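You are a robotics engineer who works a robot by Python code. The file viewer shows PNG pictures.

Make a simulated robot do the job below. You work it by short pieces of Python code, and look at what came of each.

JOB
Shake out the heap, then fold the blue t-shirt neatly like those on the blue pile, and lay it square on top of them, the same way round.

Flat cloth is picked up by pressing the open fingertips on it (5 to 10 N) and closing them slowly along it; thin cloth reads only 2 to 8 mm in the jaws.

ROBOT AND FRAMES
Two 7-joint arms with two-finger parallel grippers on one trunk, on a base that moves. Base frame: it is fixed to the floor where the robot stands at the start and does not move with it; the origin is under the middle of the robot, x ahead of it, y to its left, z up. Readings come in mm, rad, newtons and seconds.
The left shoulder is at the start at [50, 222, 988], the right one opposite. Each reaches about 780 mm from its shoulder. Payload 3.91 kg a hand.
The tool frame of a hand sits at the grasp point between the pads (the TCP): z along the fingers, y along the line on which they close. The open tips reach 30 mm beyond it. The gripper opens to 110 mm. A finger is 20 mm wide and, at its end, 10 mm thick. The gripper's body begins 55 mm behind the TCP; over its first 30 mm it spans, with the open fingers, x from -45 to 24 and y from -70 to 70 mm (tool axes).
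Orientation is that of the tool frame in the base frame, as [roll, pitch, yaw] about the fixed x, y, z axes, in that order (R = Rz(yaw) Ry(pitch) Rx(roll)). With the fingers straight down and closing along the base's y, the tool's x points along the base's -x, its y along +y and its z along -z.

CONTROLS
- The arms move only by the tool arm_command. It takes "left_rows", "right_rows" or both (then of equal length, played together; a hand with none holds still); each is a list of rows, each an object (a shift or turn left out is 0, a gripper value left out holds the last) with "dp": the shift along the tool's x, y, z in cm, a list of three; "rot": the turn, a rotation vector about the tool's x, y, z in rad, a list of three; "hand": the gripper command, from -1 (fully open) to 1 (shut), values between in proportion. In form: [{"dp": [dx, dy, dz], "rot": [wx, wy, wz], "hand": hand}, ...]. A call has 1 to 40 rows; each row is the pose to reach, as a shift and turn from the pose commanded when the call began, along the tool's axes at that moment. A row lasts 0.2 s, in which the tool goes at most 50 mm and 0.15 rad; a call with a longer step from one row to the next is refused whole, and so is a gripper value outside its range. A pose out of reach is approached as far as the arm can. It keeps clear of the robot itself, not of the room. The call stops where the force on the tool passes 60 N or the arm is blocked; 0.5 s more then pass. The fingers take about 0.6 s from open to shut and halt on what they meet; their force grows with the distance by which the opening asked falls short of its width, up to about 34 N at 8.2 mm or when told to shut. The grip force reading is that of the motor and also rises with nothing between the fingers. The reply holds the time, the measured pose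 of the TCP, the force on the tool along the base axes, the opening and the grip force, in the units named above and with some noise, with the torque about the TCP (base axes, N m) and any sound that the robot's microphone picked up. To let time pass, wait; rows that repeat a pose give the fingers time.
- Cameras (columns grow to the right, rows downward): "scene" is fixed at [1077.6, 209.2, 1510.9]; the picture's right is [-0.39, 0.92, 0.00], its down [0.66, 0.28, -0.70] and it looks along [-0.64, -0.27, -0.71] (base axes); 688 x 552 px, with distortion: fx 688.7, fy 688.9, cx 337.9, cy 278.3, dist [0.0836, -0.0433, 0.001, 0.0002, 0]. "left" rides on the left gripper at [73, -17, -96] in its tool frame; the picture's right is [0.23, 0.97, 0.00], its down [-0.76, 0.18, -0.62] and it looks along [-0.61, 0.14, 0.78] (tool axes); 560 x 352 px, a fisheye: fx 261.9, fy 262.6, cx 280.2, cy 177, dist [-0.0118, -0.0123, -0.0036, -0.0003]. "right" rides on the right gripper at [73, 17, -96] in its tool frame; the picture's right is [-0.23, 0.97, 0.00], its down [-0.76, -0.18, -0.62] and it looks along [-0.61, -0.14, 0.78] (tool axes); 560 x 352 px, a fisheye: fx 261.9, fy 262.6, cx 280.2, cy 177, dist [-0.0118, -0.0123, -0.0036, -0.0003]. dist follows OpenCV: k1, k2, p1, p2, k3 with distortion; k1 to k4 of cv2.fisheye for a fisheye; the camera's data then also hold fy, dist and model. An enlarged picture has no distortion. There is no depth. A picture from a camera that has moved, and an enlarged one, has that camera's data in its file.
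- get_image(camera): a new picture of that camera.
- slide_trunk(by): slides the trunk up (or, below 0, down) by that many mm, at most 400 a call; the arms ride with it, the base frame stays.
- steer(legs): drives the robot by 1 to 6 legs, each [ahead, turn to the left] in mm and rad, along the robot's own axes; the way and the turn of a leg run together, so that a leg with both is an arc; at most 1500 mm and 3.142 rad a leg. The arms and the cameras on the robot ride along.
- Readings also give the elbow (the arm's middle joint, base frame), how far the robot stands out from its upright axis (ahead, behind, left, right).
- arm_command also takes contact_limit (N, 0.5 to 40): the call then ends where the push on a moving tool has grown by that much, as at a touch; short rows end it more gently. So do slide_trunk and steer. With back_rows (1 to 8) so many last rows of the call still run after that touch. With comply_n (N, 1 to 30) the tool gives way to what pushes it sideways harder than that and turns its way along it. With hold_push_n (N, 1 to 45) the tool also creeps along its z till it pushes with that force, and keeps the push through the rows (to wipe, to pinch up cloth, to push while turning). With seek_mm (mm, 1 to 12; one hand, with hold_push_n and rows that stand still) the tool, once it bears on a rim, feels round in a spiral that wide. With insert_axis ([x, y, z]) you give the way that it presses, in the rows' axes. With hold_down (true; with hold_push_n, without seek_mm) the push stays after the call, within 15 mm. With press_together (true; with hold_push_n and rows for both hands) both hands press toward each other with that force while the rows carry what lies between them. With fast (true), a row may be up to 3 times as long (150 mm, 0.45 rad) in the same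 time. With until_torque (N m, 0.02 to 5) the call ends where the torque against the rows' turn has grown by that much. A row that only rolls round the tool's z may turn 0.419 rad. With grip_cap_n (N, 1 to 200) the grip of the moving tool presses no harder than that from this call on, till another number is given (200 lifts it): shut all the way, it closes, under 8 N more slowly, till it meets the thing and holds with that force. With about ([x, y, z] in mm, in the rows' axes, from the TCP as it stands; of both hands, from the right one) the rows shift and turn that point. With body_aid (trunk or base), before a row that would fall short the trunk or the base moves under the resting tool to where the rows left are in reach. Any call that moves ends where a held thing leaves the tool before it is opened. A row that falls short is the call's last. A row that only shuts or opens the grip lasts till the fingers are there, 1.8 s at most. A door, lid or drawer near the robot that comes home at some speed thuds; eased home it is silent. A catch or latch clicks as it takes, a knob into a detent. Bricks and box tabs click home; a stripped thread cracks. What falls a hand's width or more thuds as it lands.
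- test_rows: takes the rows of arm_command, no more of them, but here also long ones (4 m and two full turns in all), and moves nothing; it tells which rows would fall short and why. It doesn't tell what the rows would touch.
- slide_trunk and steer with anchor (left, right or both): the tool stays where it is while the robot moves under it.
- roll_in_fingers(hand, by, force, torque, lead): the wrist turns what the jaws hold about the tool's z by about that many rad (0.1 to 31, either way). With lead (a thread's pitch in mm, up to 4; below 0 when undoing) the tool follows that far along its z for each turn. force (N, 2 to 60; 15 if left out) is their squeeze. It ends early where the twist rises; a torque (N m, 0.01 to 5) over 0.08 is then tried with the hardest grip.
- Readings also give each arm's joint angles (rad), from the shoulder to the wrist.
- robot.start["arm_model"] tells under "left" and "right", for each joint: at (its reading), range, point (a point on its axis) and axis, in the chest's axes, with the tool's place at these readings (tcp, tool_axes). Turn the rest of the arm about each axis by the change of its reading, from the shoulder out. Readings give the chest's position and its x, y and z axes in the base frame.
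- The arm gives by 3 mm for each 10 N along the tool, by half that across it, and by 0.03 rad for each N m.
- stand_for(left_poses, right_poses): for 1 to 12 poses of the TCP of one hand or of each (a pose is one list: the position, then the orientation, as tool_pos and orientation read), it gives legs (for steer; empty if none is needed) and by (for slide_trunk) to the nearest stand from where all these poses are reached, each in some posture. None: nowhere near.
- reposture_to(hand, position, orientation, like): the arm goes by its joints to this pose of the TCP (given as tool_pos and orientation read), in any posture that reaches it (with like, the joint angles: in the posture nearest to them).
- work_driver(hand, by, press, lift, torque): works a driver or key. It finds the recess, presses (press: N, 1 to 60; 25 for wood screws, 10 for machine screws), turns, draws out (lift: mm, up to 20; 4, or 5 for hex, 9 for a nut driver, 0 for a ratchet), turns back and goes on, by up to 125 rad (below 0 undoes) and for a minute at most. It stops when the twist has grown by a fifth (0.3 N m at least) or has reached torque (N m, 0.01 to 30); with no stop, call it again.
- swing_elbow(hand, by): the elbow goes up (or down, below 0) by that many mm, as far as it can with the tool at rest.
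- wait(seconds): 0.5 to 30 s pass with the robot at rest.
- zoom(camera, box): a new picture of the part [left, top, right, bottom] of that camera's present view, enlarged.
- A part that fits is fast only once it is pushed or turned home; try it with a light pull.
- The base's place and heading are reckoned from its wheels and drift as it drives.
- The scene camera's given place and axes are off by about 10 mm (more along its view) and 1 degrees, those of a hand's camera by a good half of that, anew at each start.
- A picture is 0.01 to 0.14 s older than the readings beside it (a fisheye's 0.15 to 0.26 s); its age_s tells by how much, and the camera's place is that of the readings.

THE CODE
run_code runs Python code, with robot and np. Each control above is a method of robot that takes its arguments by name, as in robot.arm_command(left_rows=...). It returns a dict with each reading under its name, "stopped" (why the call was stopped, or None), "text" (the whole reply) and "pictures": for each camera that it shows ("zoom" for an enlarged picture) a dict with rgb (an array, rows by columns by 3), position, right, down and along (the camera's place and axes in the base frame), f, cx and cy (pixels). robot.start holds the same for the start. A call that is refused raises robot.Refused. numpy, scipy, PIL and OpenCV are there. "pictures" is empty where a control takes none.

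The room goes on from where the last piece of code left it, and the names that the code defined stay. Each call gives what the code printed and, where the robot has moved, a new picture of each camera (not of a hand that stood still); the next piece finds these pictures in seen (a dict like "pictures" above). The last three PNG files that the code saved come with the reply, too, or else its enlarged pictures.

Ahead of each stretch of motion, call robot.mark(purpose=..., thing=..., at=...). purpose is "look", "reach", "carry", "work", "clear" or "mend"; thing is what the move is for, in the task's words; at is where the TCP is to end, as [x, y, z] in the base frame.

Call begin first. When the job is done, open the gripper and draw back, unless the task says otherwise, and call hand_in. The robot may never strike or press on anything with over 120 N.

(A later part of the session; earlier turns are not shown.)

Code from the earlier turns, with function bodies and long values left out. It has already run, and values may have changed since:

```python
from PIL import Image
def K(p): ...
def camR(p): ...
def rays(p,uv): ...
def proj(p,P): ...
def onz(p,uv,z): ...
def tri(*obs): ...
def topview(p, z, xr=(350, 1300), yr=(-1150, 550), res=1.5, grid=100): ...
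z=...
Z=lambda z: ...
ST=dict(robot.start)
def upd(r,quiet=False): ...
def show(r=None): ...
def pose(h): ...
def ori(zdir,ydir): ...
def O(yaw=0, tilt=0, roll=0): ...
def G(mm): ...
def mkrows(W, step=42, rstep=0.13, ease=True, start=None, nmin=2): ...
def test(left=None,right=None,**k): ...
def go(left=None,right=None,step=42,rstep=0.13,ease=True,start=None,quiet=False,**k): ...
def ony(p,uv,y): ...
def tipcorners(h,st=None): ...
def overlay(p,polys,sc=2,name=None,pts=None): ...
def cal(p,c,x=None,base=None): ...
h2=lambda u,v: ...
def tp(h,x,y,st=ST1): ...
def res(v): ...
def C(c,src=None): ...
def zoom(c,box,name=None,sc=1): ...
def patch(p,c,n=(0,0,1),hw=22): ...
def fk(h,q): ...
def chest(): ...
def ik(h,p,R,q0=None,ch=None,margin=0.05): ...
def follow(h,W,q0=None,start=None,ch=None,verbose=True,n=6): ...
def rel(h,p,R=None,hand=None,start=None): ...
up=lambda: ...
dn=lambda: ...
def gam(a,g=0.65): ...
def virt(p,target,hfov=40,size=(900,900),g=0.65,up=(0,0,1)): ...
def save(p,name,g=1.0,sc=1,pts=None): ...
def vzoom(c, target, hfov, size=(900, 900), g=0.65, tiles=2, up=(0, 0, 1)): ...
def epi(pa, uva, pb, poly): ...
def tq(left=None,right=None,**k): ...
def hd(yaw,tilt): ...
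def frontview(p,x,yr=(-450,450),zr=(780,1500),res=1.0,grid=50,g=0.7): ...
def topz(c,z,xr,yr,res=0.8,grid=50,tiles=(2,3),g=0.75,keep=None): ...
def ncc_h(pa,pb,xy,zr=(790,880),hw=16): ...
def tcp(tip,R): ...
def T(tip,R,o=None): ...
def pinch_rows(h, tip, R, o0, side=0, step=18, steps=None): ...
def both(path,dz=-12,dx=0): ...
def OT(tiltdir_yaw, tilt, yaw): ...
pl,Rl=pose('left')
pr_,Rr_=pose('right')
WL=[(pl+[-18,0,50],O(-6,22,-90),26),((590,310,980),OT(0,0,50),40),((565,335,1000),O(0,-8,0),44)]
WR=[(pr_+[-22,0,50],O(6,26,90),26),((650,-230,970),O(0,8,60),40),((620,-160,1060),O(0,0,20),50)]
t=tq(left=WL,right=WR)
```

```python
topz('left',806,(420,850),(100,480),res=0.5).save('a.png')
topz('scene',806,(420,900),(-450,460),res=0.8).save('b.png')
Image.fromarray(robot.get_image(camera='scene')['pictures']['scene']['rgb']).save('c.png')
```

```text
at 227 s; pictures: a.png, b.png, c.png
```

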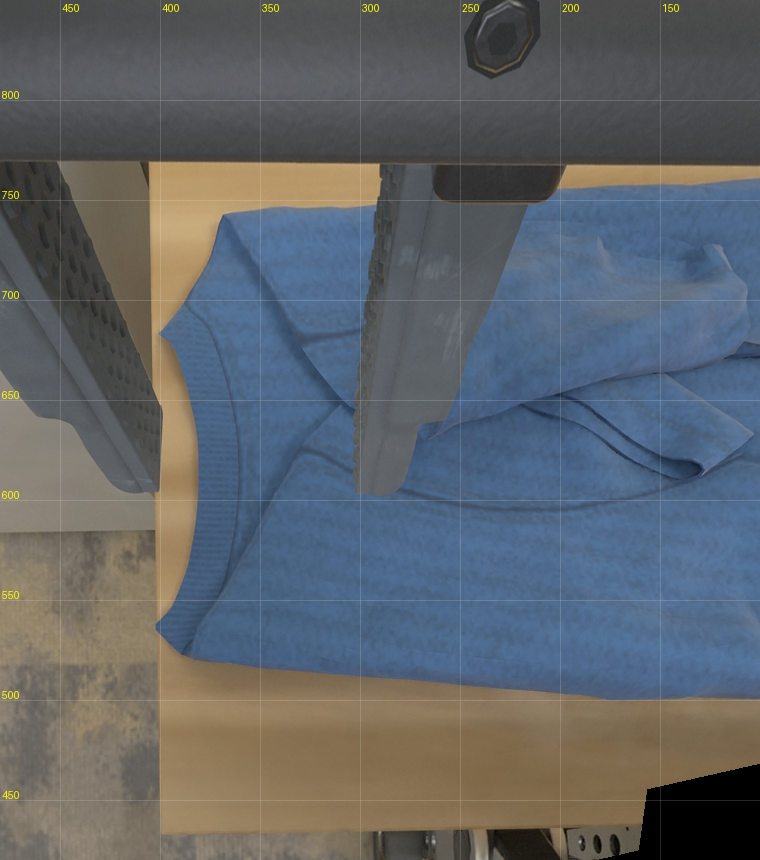

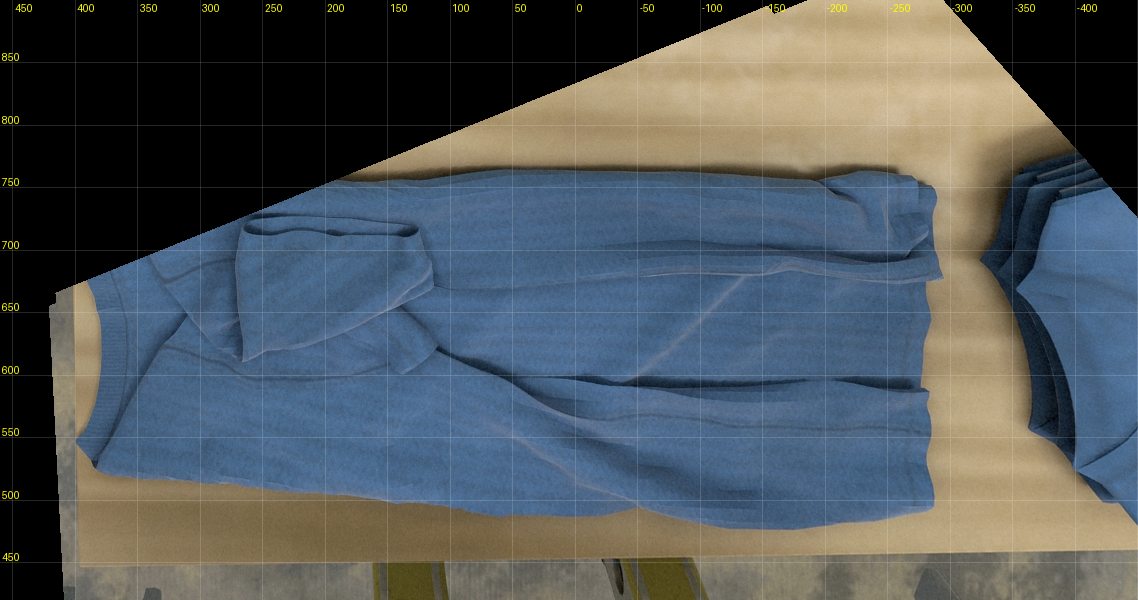

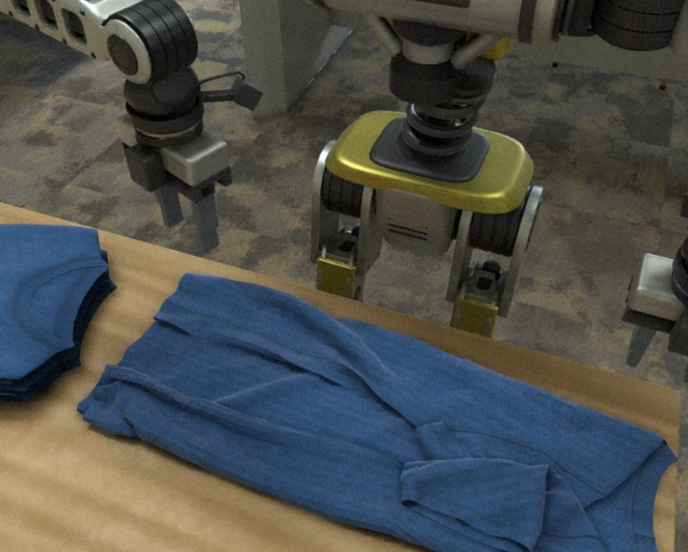

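```python
v=vzoom('left',np.array([580,345,806.]),42,size=(1000,800),up=(1,0,0)); save(v,'a.png',1.0,1)
s=cal(robot.get_image(camera='scene')['pictures']['scene'],'scene')
print(proj(s,np.array([[520,385,806],[650,310,806]])))
z=zoom('scene',[540,410,688,540]); save(z,'b.png',0.7,1.5)
print(C('left')['position'])
```

```text
[[665.515 435.785]
 [582.972 509.727]]
Traceback (most recent call last):
  File "code98", line 4, in <module>
    z=zoom('scene',[540,410,688,540]); save(z,'b.png',0.7,1.5)
                                       ~~~~^^^^^^^^^^^^^^^^^^^
  File "code21", line 11, in save
    q=dict(p); q['rgb']=gam(p['rgb'],g); overlay(q,[],sc,name,pts)
                                         ~~~~~~~^^^^^^^^^^^^^^^^^^
  File "code10", line 7, in overlay
    im=Image.fromarray(p['rgb']); im=im.resize((im.width*sc,im.height*sc),Image.LANCZOS); d=ImageDraw.Draw(im)
                                     ~~~~~~~~~^^^^^^^^^^^^^^^^^^^^^^^^^^^^^^^^^^^^^^^^^^
TypeError: 'float' object cannot be interpreted as an integer
at 227 s; pictures: a.png
```

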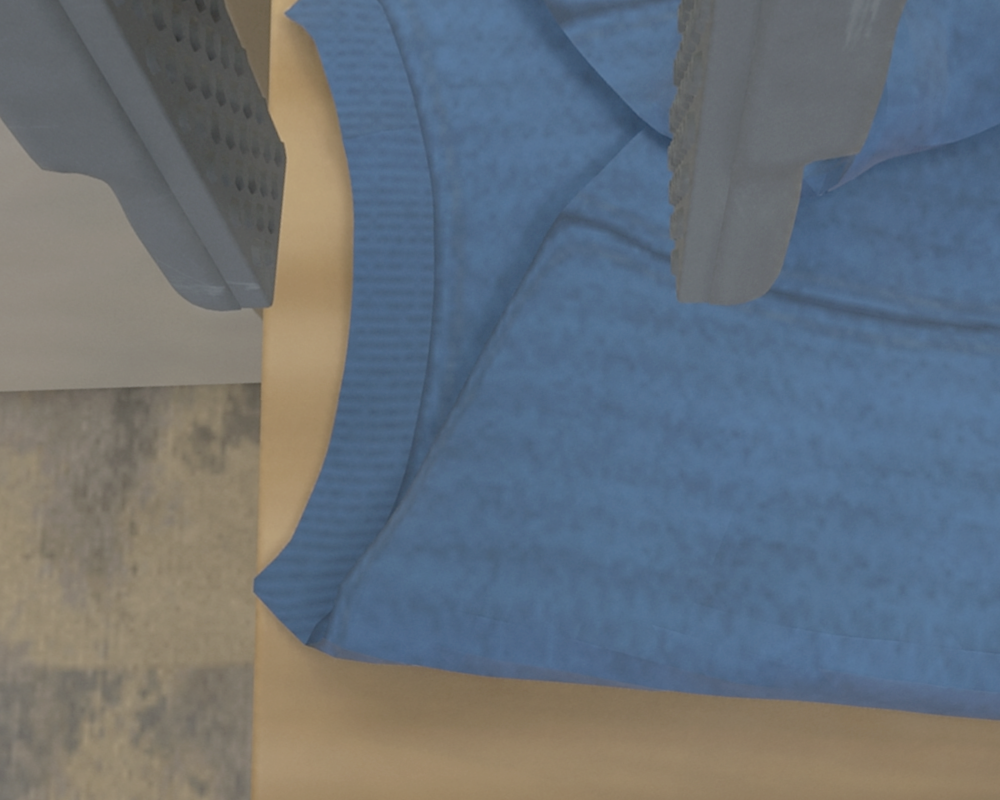

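```python
z=zoom('scene',[540,410,688,540]); save(z,'b.png',0.7,1)
print(z['rgb'].shape)
```

```text
(548, 688, 3)
at 227 s; pictures: b.png
```

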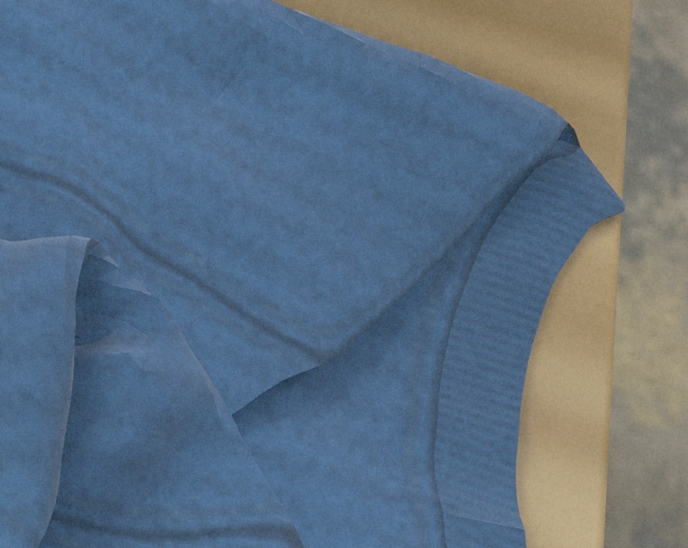

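```python
for n,a,b in (('shoulder pt',(563,212),(328,358)),('neck',(255,587),(623,208)),('band',(307,643),(580,146)),('band seam mid',(427,127),(441,513)),('collar edge seam',(345,137),(524,528))):
    print(n,tri((v,a),(z,b)))
print(onz(v,np.array([(563,212),(500,320),(450,410),(400,510),(345,590)]),809).round())
```

```text
shoulder pt (array([625.3, 330. , 810.1]), [0.5, 0.5])
neck (array([537.4, 404.6, 792. ]), [1.0, 1.0])
band (array([523.8, 391. , 795.2]), [0.7, 0.7])
band seam mid (array([652.7, 364.1, 801.2]), [0.1, 0.1])
collar edge seam (array([649.8, 384.2, 802.8]), [0.5, 0.5])
[[626. 330. 809.]
 [599. 345. 809.]
 [577. 357. 809.]
 [554. 368. 809.]
 [535. 380. 809.]]
at 227 s; pictures: none, as the robot has not moved
```

```python
R0=O(0,0,0)
print(tq(left=[T((577,348,830),R0,36),T((577,348,805.5),R0,36),T((525,355,860),R0),T((462,363,812),R0)]))
robot.mark(purpose='mend',thing='blue t-shirt',at=tcp(np.array([577,364,805.5]),R0).round().tolist())
go(left=[T((576,347,850),R0,36),T((577,348,822),R0,36)],quiet=True)
rows=pinch_rows('left',(577,348,805.5),R0,36,side=+1,step=9,steps=[30,23,16])
r=upd(robot.arm_command(left_rows=rows))
go(left=[T((570,356,828),R0)],step=14)
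v=vzoom('left',np.array([580,345,806.]),70,size=(900,700),up=(1,0,0)); save(v,'a.png',1.0,1)
z=zoom('scene',[520,380,688,540]); save(z,'b.png',0.7,1)
```

```text
9 OK
t 229.7 stopped: None
  left [577.1, 364.0, 835.9] [3.142, 0.003, -3.14] F [-1.3, -0.5, 3.0] open 3.0 g 33.9 q [1.246, 1.351, -1.974, 1.97, -1.976, 0.949, -2.374] el [398.0, 510.0, 1199.0]
  right [620.0, -159.9, 1059.4] [-3.14, 0.004, 2.791] F [0.3, -2.2, 1.0] open 50.3 g 0.1 q [1.716, 0.857, -1.672, 2.183, -1.492, 1.527, -1.473] el [528.0, -433.0, 1261.0]
  base [271.7, 5.5, 0.002] chest [270.8, 2.0, 1233.0]
   left joints allow a turn about the tool's z of [0.524, -5.411]
t 230.9 stopped: None
  left [570.2, 355.9, 857.7] [3.14, 0.003, -3.14] F [-1.0, 0.4, 0.7] open 3.0 g 33.9 q [1.274, 1.395, -1.95, 2.058, -1.979, 1.019, -2.347] el [387.0, 514.0, 1205.0]
  right [620.1, -159.8, 1059.4] [-3.138, 0.004, 2.791] F [0.3, -2.2, 0.9] open 50.3 g 0.0 q [1.716, 0.857, -1.672, 2.183, -1.492, 1.527, -1.473] el [528.0, -433.0, 1261.0]
  base [271.7, 5.5, 0.002] chest [271.0, 2.1, 1232.9]
   left joints allow a turn about the tool's z of [0.698, -5.236]
at 231 s; pictures: scene, left, a.png, b.png
```

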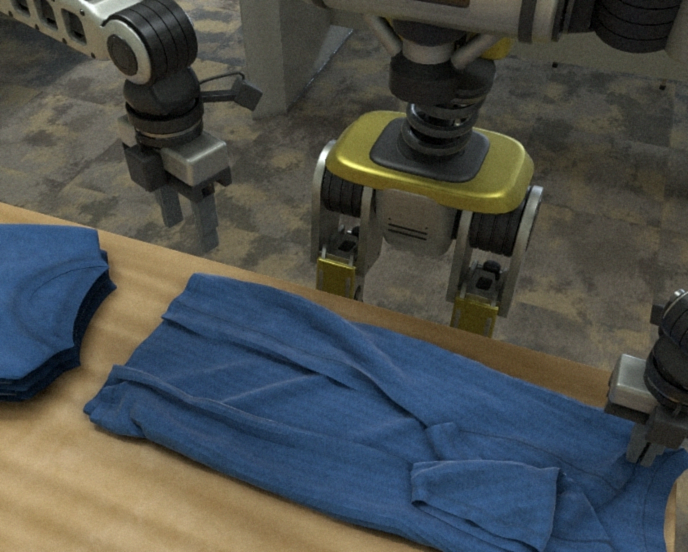

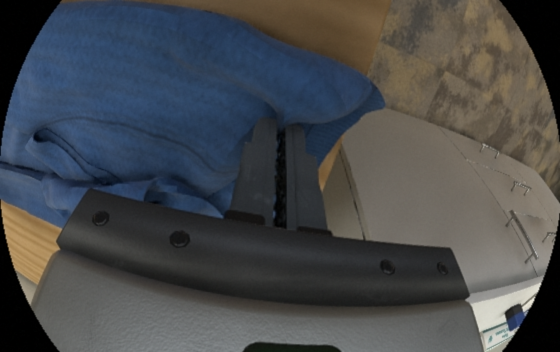

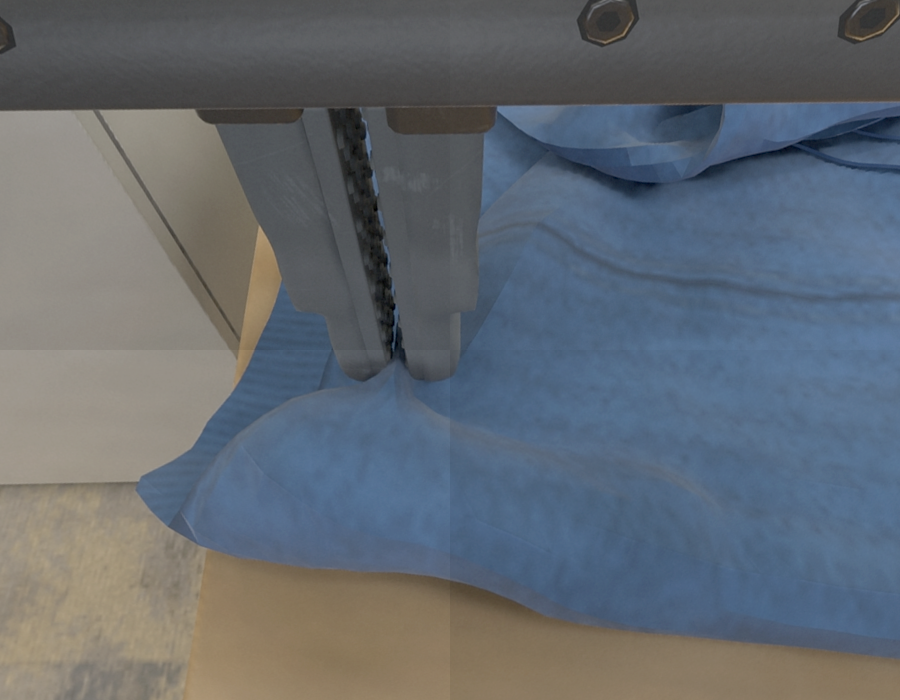

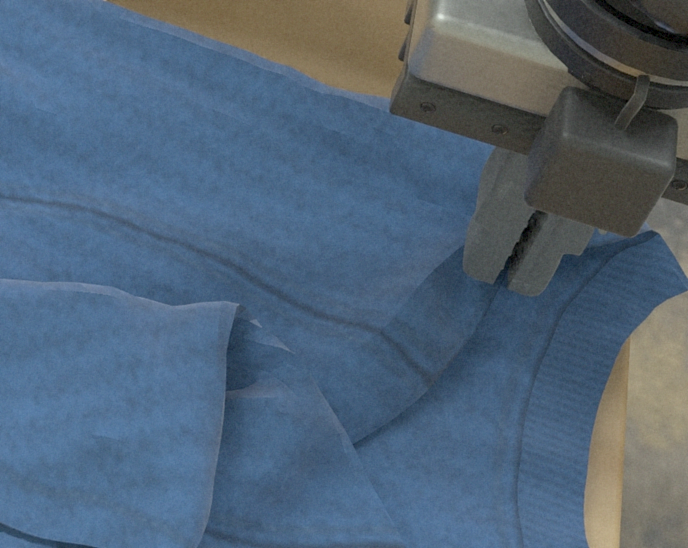

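```python
topz('left',804,(420,750),(100,480),res=0.5).save('a.png')
topz('scene',806,(420,900),(-450,460),res=0.8).save('b.png')
```

```text
at 231 s; pictures: a.png, b.png
```

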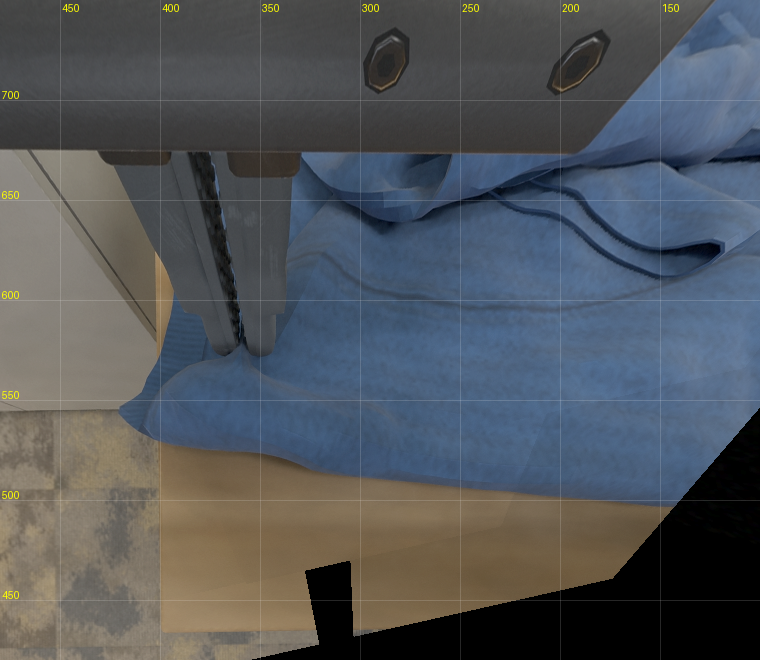

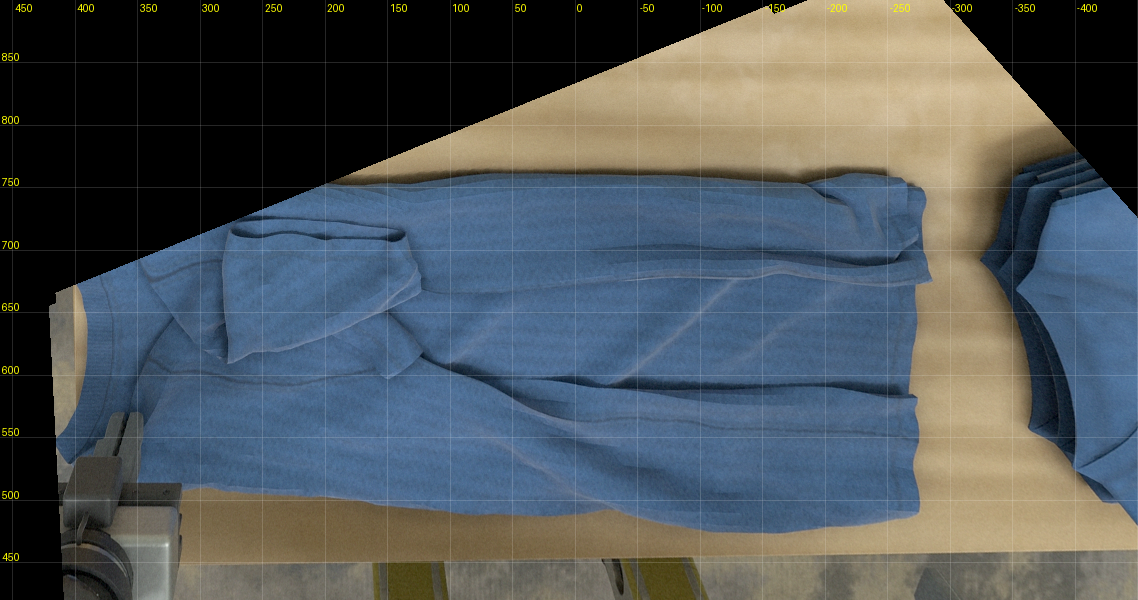

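```python
robot.mark(purpose='mend',thing='blue t-shirt',at=tcp(np.array([470,349,828.]),R0).round().tolist())
go(left=[T((542,348,853),R0),T((515,346,858),R0),T((486,347,846),R0),T((470,349,828),R0)],step=16)
topz('left',804,(400,750),(100,480),res=0.5).save('a.png')
topz('scene',806,(420,900),(-450,460),res=0.8).save('b.png')
z=zoom('scene',[440,330,688,540]); save(z,'c.png',0.7,1)
```

```text
t 233.1 stopped: None
  left [469.8, 349.5, 858.3] [-3.14, -0.004, -3.14] F [-3.2, -0.9, 2.5] open 3.0 g 34.3 q [1.147, 1.625, -2.026, 2.328, -2.244, 0.96, -2.22] el [320.0, 522.0, 1224.0]
  right [620.1, -159.9, 1059.3] [-3.138, 0.004, 2.791] F [0.3, -2.2, 1.0] open 50.3 g 0.1 q [1.716, 0.857, -1.672, 2.183, -1.492, 1.527, -1.473] el [528.0, -433.0, 1261.0]
  base [271.7, 5.5, 0.002] chest [271.0, 2.0, 1232.9]
   left joints allow a turn about the tool's z of [0.698, -5.236]
at 235 s; pictures: scene, left, a.png, b.png, c.png
```

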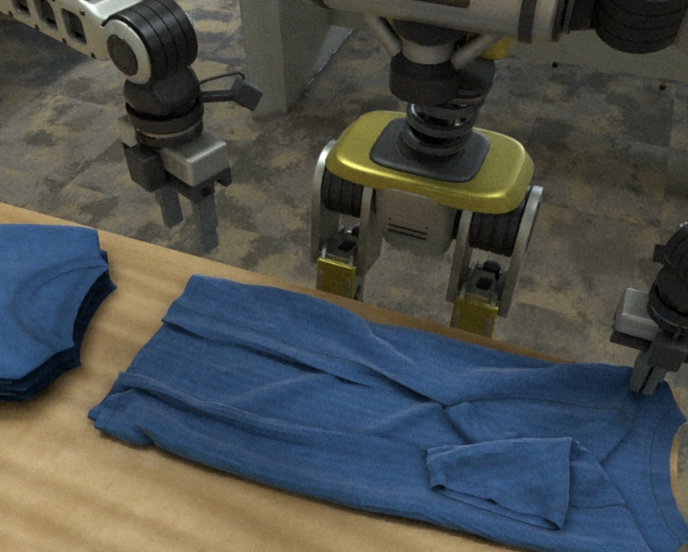

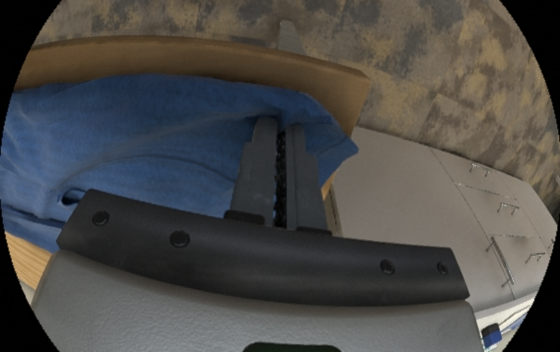

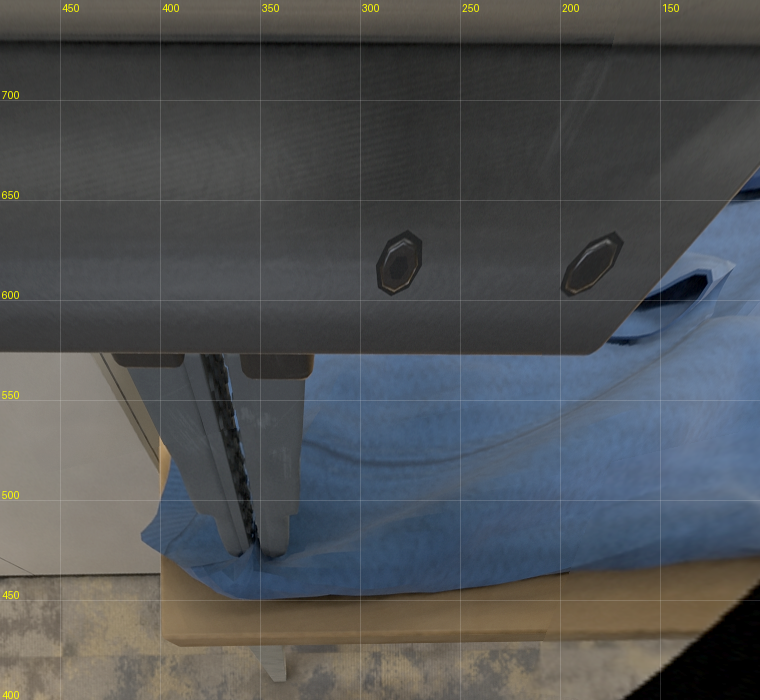

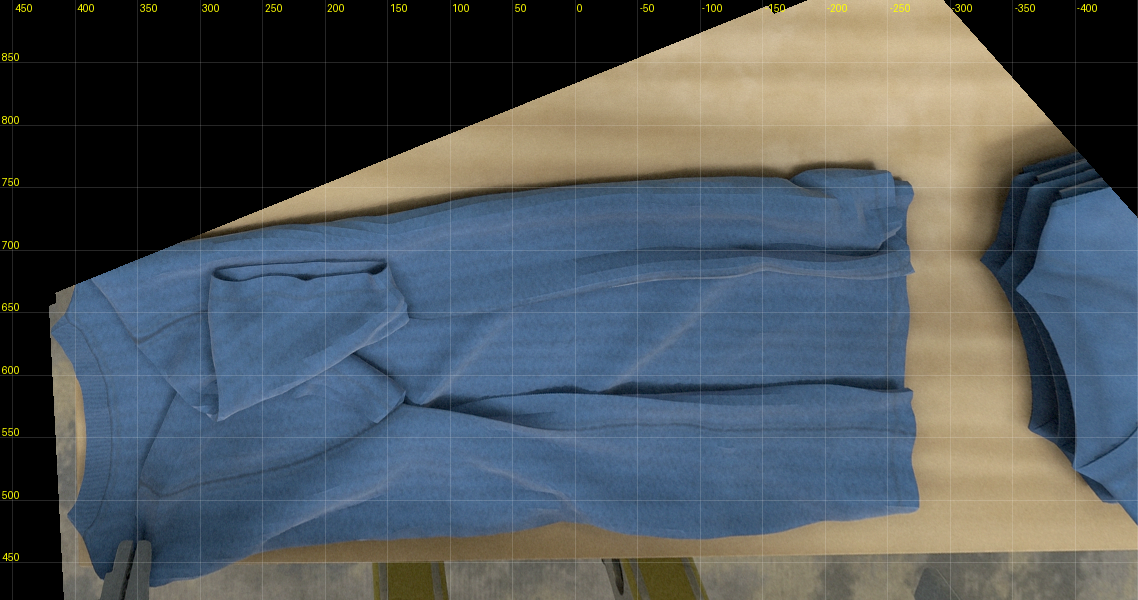

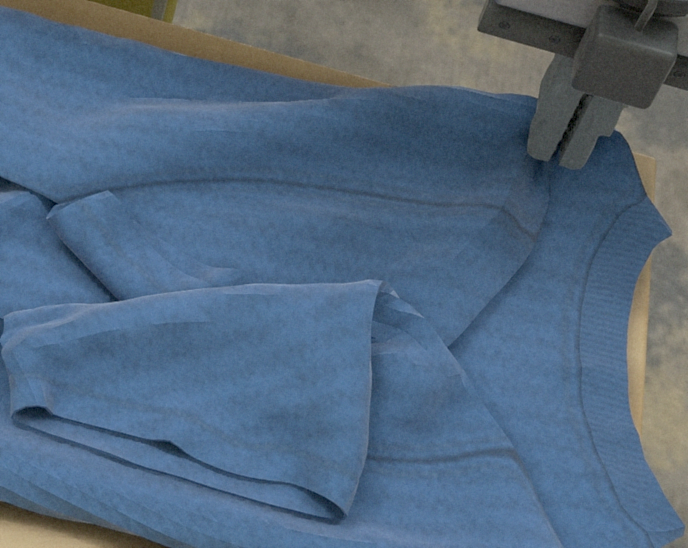

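```python
print({k:v for k,v in ST.items() if k not in('pictures','text') and 'left' not in k and 'right' not in k})
RL=O(0,20,0)
for x0 in (600,630):
  for (lh,t,yw) in ((68,38,40),(68,45,40),(75,40,30),(65,35,40)):
    Rr=OT(lh,t,yw)
    print(x0,lh,t,yw,tq(left=[T((470,349,828),RL),T((470,349,828),RL),T((470,349,828),RL),T((470,349,828),RL)],right=[T((x0,250,930),Rr,0),T((x0,364,840),Rr),T((x0,364,804),Rr),T((x0+38,364,804),Rr)]))
topz('right',806,(420,900),(-400,100),res=0.6).save('a.png')
```

```text
{'stopped': None, 'clock': 233.1, 'robot x, y, heading': [271.7, 5.5, 0.002], 'stands out': [400.0, 290.0, 580.0, 500.0], 'chest position': [271.0, 2.0, 1232.9], 'chest axes': [[1.0, -0.0017, 0.0], [0.0017, 1.0, 0.0], [0.0, 0.0, 1.0]], 'arm_model': {'left': {'at': [2.77106, 0.42237, -2.20383, 1.38893, -0.56444, 1.81828, -2.40681], 'range': [[-1.15192, 2.96706], [-0.40143, 2.56563], [-2.56563, 2.56563], [0.03491, 2.51327], [-2.86234, 2.86234], [-2.00713, 2.00713], [-3.00197, 3.00197]], 'point': [[50.0, 157.8, 0.0], [50.0, 222.2, 0.0], [79.5, 258.8, 75.9], [161.7, 329.5, 254.9], [232.1, 280.4, 294.0], [373.1, 153.3, 342.2], [373.2, 153.3, 287.2]], 'axis': [[0.0, -1.0, 0.0], [-0.9321, 0.0, 0.3622], [-0.3303, -0.4099, -0.8502], [0.6636, 0.5396, -0.518], [-0.7199, 0.649, -0.2461], [0.6695, 0.7428, 0.0005], [-0.0012, 0.0005, 1.0]], 'slides': [False, False, False, False, False, False, False], 'tcp': [373.3, 153.2, 152.2], 'tool_axes': [[-1.0, -0.0012, -0.0012], [-0.0012, 1.0, -0.0005], [0.0012, -0.0005, -1.0]]}, 'right': {'at': [2.58536, 0.65747, -1.85319, 1.85825, -0.71838, 1.71723, -1.99212], 'range': [[-1.15192, 2.96706], [-0.40143, 2.56563], [-2.56563, 2.56563], [0.03491, 2.51327], [-2.86234, 2.86234], [-2.00713, 2.00713], [-3.00197, 3.00197]], 'point': [[50.0, -157.8, 0.0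], [50.0, -222.2, 0.0], [87.3, -276.8, 60.0], [185.3, -388.9, 207.1], [233.8, -313.1, 235.5], [313.2, -136.4, 264.1], [313.2, -136.4, 209.1]], 'axis': [[0.0, -1.0, 0.0], [0.8493, 0.0, -0.5279], [0.4179, -0.6111, 0.6723], [-0.7257, 0.2206, 0.6516], [0.4056, 0.9023, 0.1463], [-0.9121, 0.4099, 0.0007], [-0.0005, 0.0005, -1.0]], 'slides': [False, False, False, False, False, False, False], 'tcp': [313.1, -136.3, 74.1], 'tool_axes': [[-1.0, 0.0011, 0.0005], [0.0011, 1.0, 0.0005], [-0.0005, 0.0005, -1.0]]}}}
600 68 38 40 17 left hand would fall short: row 14, 15, 16, 17 (row 14: joint 3, 5 at its end (1 is at the shoulder); short by 3.0 mm and 0.017 rad; another posture of the arm reaches th
600 68 45 40 17 left hand would fall short: row 14, 15, 16, 17 (row 14: joint 3, 5 at its end (1 is at the shoulder); short by 3.0 mm and 0.017 rad; another posture of the arm reaches th
600 75 40 30 17 left hand would fall short: row 14, 15, 16, 17 (row 14: joint 3, 5 at its end (1 is at the shoulder); short by 3.0 mm and 0.017 rad; another posture of the arm reaches th
600 65 35 40 17 left hand would fall short: row 14, 15, 16, 17 (row 14: joint 3, 5 at its end (1 is at the shoulder); short by 3.0 mm and 0.017 rad; another posture of the arm reaches th
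630 68 38 40 17 left hand would fall short: row 14, 15, 16, 17 (row 14: joint 3, 5 at its end (1 is at the shoulder); short by 3.0 mm and 0.017 rad; another posture of the arm reaches th
630 68 45 40 17 left hand would fall short: row 14, 15, 16, 17 (row 14: joint 3, 5 at its end (1 is at the shoulder); short by 3.0 mm and 0.017 rad; another posture of the arm reaches th
630 75 40 30 17 left hand would fall short: row 14, 15, 16, 17 (row 14: joint 3, 5 at its end (1 is at the shoulder); short by 3.0 mm and 0.017 rad; another posture of the arm reaches th
630 65 35 40 17 left hand would fall short: row 14, 15, 16, 17 (row 14: joint 3, 5 at its end (1 is at the shoulder); short by 3.0 mm and 0.017 rad; another posture of the arm reaches th
at 237 s; pictures: scene, a.png
```

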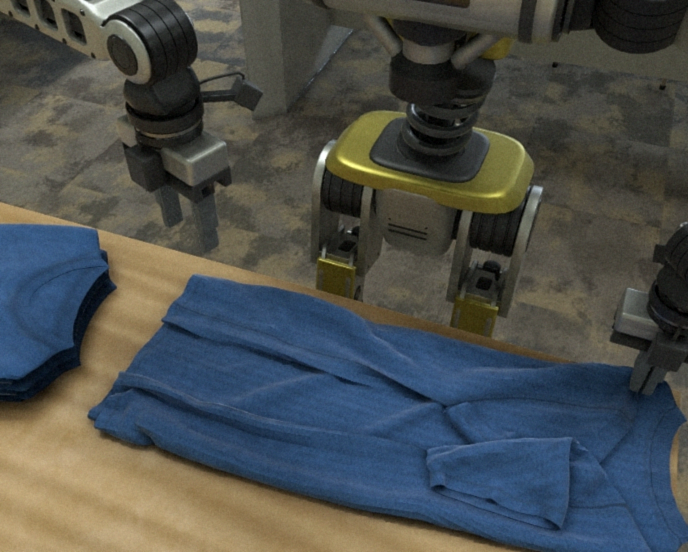

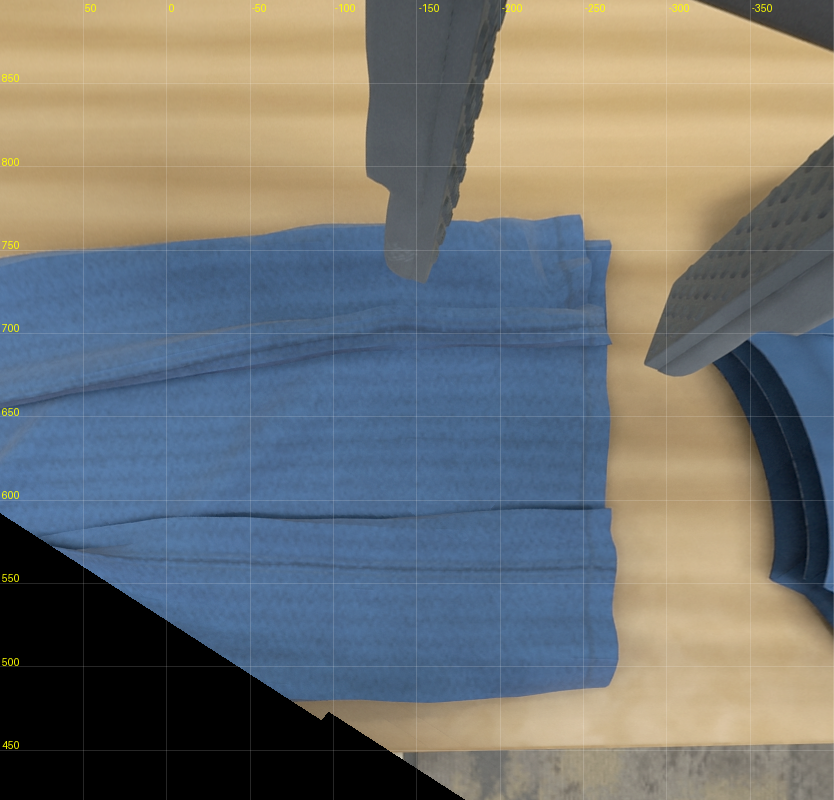

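```python
for x0,y0 in ((600,364),(625,366),(650,360)):
  for (lh,t,yw) in ((68,38,40),(68,45,40),(68,45,20),(60,50,20)):
    Rr=OT(lh,t,yw)
    print(x0,lh,t,yw,tq(right=[T((x0,250,930),Rr,0),T((x0,y0,840),Rr),T((x0,y0,804),Rr),T((x0+38,y0,804),Rr)]))
```

```text
600 68 38 40 17 right hand would fall short: row 13, 14, 15, 16, 17 (row 13: the arm would meet the robot's body; short by 4.0 mm and 0.0 rad; no clear posture reaches the last pose from
600 68 45 40 17 right hand would fall short: row 14, 15, 16, 17 (row 14: the arm would meet the robot's body; short by 28.0 mm and 0.0 rad; no clear posture reaches the last pose from he
600 68 45 20 17 right hand would fall short: row 14, 15, 16, 17 (row 14: the arm would meet the robot's body; short by 30.0 mm and 0.0 rad; no clear posture reaches the last pose from he
600 60 50 20 17 right hand would fall short: row 14, 15, 16, 17 (row 14: the arm would meet the robot's body; short by 36.0 mm and 0.0 rad; no clear posture reaches the last pose from he
625 68 38 40 17 right hand would fall short: row 13, 14, 15, 16, 17 (row 13: joint 2 at its end (1 is at the shoulder); short by 6.0 mm and 0.0 rad; no clear posture reaches the last pos
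625 68 45 40 17 right hand would fall short: row 14, 15, 16, 17 (row 14: the arm would meet the robot's body; short by 29.0 mm and 0.0 rad; no clear posture reaches the last pose from he
625 68 45 20 17 right hand would fall short: row 14, 15, 16, 17 (row 14: the arm would meet the robot's body; short by 31.0 mm and 0.0 rad; no clear posture reaches the last pose from he
625 60 50 20 17 right hand would fall short: row 14, 15, 16, 17 (row 14: the arm would meet the robot's body; short by 35.0 mm and 0.0 rad; no clear posture reaches the last pose from he
650 68 38 40 17 right hand would fall short: row 13, 14, 15, 16, 17 (row 13: the arm would meet the robot's body; short by 4.0 mm and 0.0 rad; no clear posture reaches the last pose from
650 68 45 40 17 right hand would fall short: row 14, 15, 16, 17 (row 14: the arm would meet the robot's body; short by 25.0 mm and 0.0 rad; no clear posture reaches the last pose from he
650 68 45 20 17 right hand would fall short: row 14, 15, 16, 17 (row 14: the arm would meet the robot's body; short by 27.0 mm and 0.0 rad; no clear posture reaches the last pose from he
650 60 50 20 17 right hand would fall short: row 14, 15, 16, 17 (row 14: the arm would meet the robot's body; short by 28.0 mm and 0.0 rad; no clear posture reaches the last pose from he
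at 237 s; pictures: scene
```

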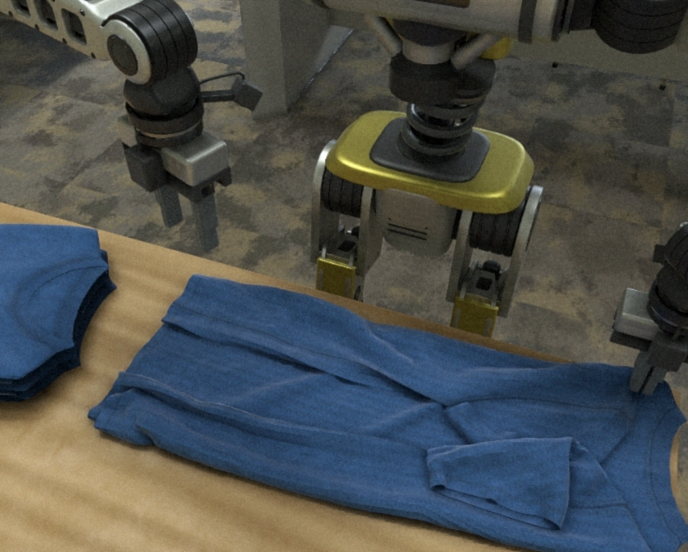

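```python
for x0,y0 in ((708,205),(704,235)):
  for (lh,t,yw) in ((45,15,0),(45,25,0),(45,32,10)):
    Rr=OT(lh,t,yw)
    print(x0,y0,lh,t,yw,tq(right=[T((x0-10,y0-60,920),Rr,0),T((x0,y0,860),Rr),T((x0,y0,804),Rr),T((x0+45,y0,804),Rr)]))
for (lh,t,yw) in ((-70,0,180),(-70,15,180),(-90,25,180),(-70,0,0),(-90,15,0),(-120,15,0)):
    Rl=OT(lh,t,yw)
    print(lh,t,yw,tq(left=[T((520,300,950),O(0,0,0)),T((520,0,950),OT(lh,t,yw/2)),T((510,-255,880),Rl),T((510,-255,802),Rl)],right=[T((745,-160,1000),O(0,0,0)),T((745,-200,1000),O(0,0,0)),T((745,-250,880),O(0,0,0)),T((745,-250,802),O(0,0,0))]))
```

```text
708 205 45 15 0 14 right hand would fall short: row 13, 14 (row 13: the arm would meet the robot's body; short by 24.0 mm and 0.0 rad; the last pose is in reach with the trunk moved by -100
708 205 45 25 0 14 OK
708 205 45 32 10 14 OK
704 235 45 15 0 15 right hand would fall short: row 12, 13, 14, 15 (row 12: joint 2 at its end (1 is at the shoulder); short by 22.0 mm and 0.0 rad; no clear posture reaches the last pose f
704 235 45 25 0 14 right hand would fall short: row 13, 14 (row 13: the arm would meet the robot's body; short by 19.0 mm and 0.0 rad; the last pose is in reach with the trunk moved by -150
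704 235 45 32 10 14 OK
-70 0 180 31 left hand would fall short: row 5, 6, 7, 8, 9, 10, 11, 12, 24, 25, 26, 27, 28, 29, 30, 31 (row 5: joint 4 at its end (1 is at the shoulder); short by 9.0 mm and 0.052 rad
-70 15 180 31 left hand would fall short: row 6, 7, 8, 9, 10, 11, 12, 27, 28, 29, 30, 31 (row 6: joint 4 at its end (1 is at the shoulder); short by 11.0 mm and 0.07 rad; no clear post
-90 25 180 32 OK
-70 0 0 21 left hand would fall short: row 5, 6, 7, 8, 9, 10, 17, 18, 19, 20, 21 (row 5: joint 4 at its end (1 is at the shoulder); short by 20.0 mm and 0.0 rad; no clear posture re
-90 15 0 21 left hand would fall short: row 5, 6, 7, 8, 9, 10, 19, 20, 21 (row 5: joint 4 at its end (1 is at the shoulder); short by 13.0 mm and 0.017 rad; no clear posture reaches 
-120 15 0 21 left hand would fall short: row 19, 20, 21 (row 19: the arm would meet the robot's body; short by 33.0 mm and 0.0 rad; no clear posture reaches the last pose from here; i
at 237 s; pictures: scene
```

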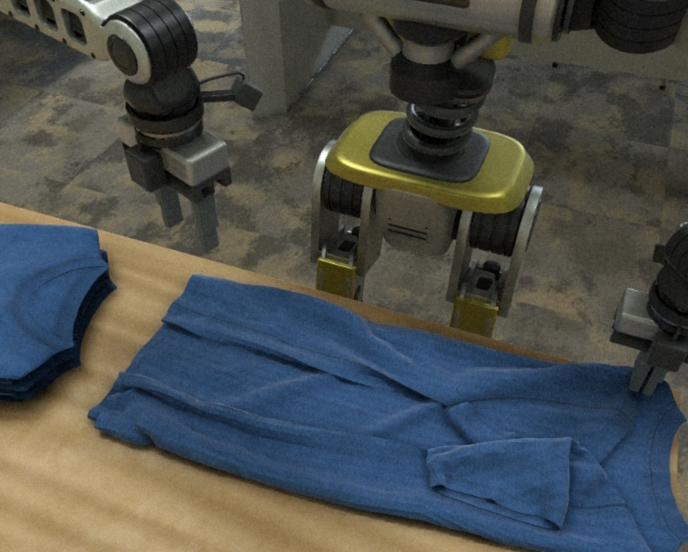

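```python
Rr=OT(45,28,5)
print(tq(right=[T((690,150,915),Rr,0),T((708,215,865),Rr),T((708,215,802),Rr),T((753,215,802),Rr)]))
robot.mark(purpose='mend',thing='blue t-shirt',at=tcp(np.array([742,215,806.]),Rr).round().tolist())
go(right=[T((690,150,915),Rr,0),T((708,215,865),Rr),T((708,215,822),Rr)],quiet=True)
go(right=[T((708,215,799),Rr)],step=3,ease=False,contact_limit=5)
p,R=pose('right'); print('tip',p+R.apply([0,0,30]))
z=zoom('scene',[400,330,688,552]); save(z,'c.png',0.7,1)
```

```text
14 OK
t 241.5 stopped: stopped in row 7 (right hand): the force on the tool changed by as much as was asked; the commanded pose now lies on the row's line, as far along as the tool got
  left [469.7, 349.3, 858.4] [-3.14, -0.004, 3.142] F [-3.3, -1.0, 2.1] open 3.0 g 34.1 q [1.147, 1.625, -2.026, 2.328, -2.243, 0.962, -2.222] el [320.0, 522.0, 1224.0]
  right [698.4, 205.8, 836.8] [2.813, 0.37, -3.115] F [0.1, 0.2, 1.6] open 0.0 g 26.5 q [1.166, -0.295, -1.918, 1.009, -2.189, 0.82, -1.599] el [575.0, -116.0, 1116.0]
  base [271.7, 5.5, 0.002] chest [270.8, 1.9, 1232.7]
   right joints allow a turn about the tool's z of [5.061, -1.571]
   stopped in row 7 (right hand) the force on the tool changed by as much as was asked; the commanded pose now lies on the row's line, as far along as the tool got
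tip [708.407 215.751 810.327]
at 242 s; pictures: scene, right, c.png
```

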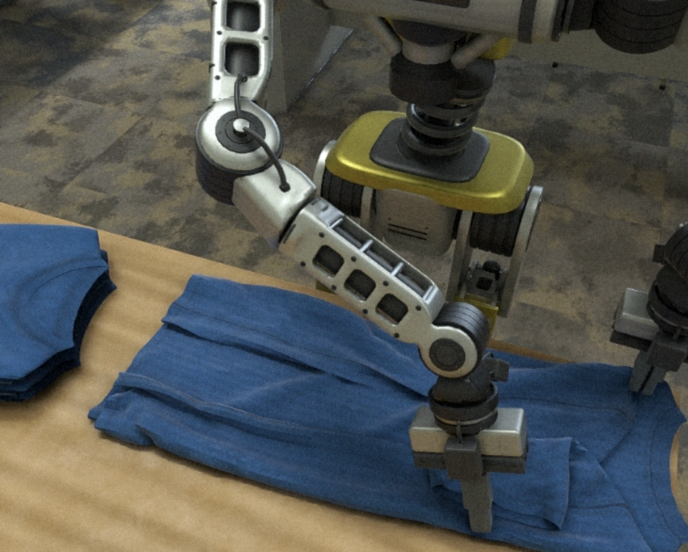

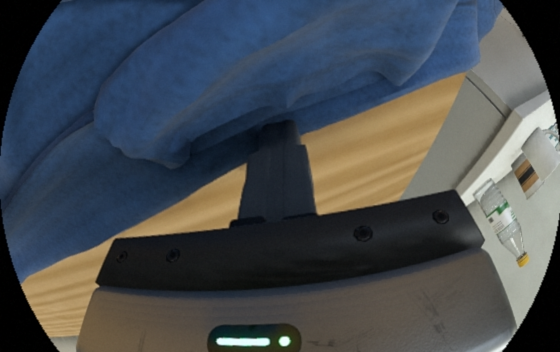

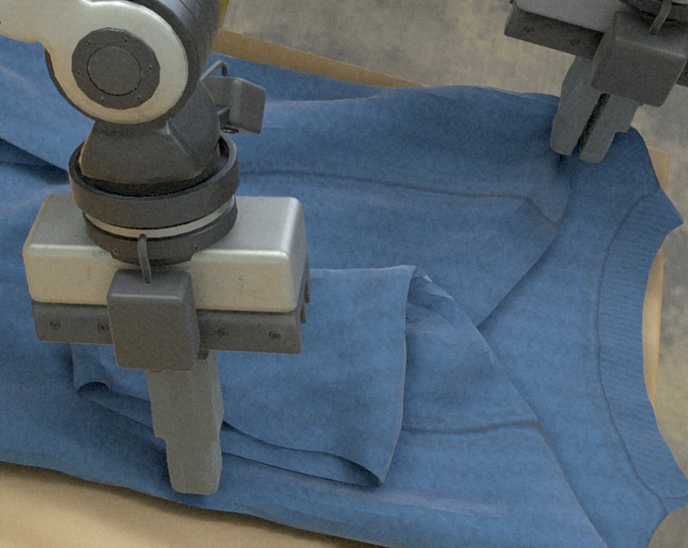

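```python
go(right=[T((746,216,809.5),Rr)],step=7,hold_push_n=4)
p,R=pose('right'); print('tip',p+R.apply([0,0,30]))
topz('left',804,(400,750),(100,480),res=0.5).save('a.png')
topz('scene',806,(400,900),(-450,460),res=0.8).save('b.png')
z=zoom('scene',[400,330,688,552]); save(z,'c.png',0.7,1)
```

```text
t 243.4 stopped: None
  left [469.8, 349.5, 858.4] [-3.14, -0.004, -3.14] F [-3.3, -0.9, 2.1] open 3.0 g 34.1 q [1.147, 1.625, -2.025, 2.33, -2.243, 0.962, -2.222] el [320.0, 522.0, 1224.0]
  right [734.5, 205.2, 836.4] [2.813, 0.368, -3.115] F [0.4, -1.2, -0.1] open 0.0 g 26.2 q [1.15, -0.34, -1.883, 0.812, -2.068, 0.768, -1.805] el [569.0, -103.0, 1115.0]
  base [271.7, 5.5, 0.002] chest [271.0, 2.1, 1232.8]
   right joints allow a turn about the tool's z of [3.316, -1.222]
tip [744.454 215.15  809.906]
at 243 s; pictures: scene, right, a.png, b.png, c.png
```

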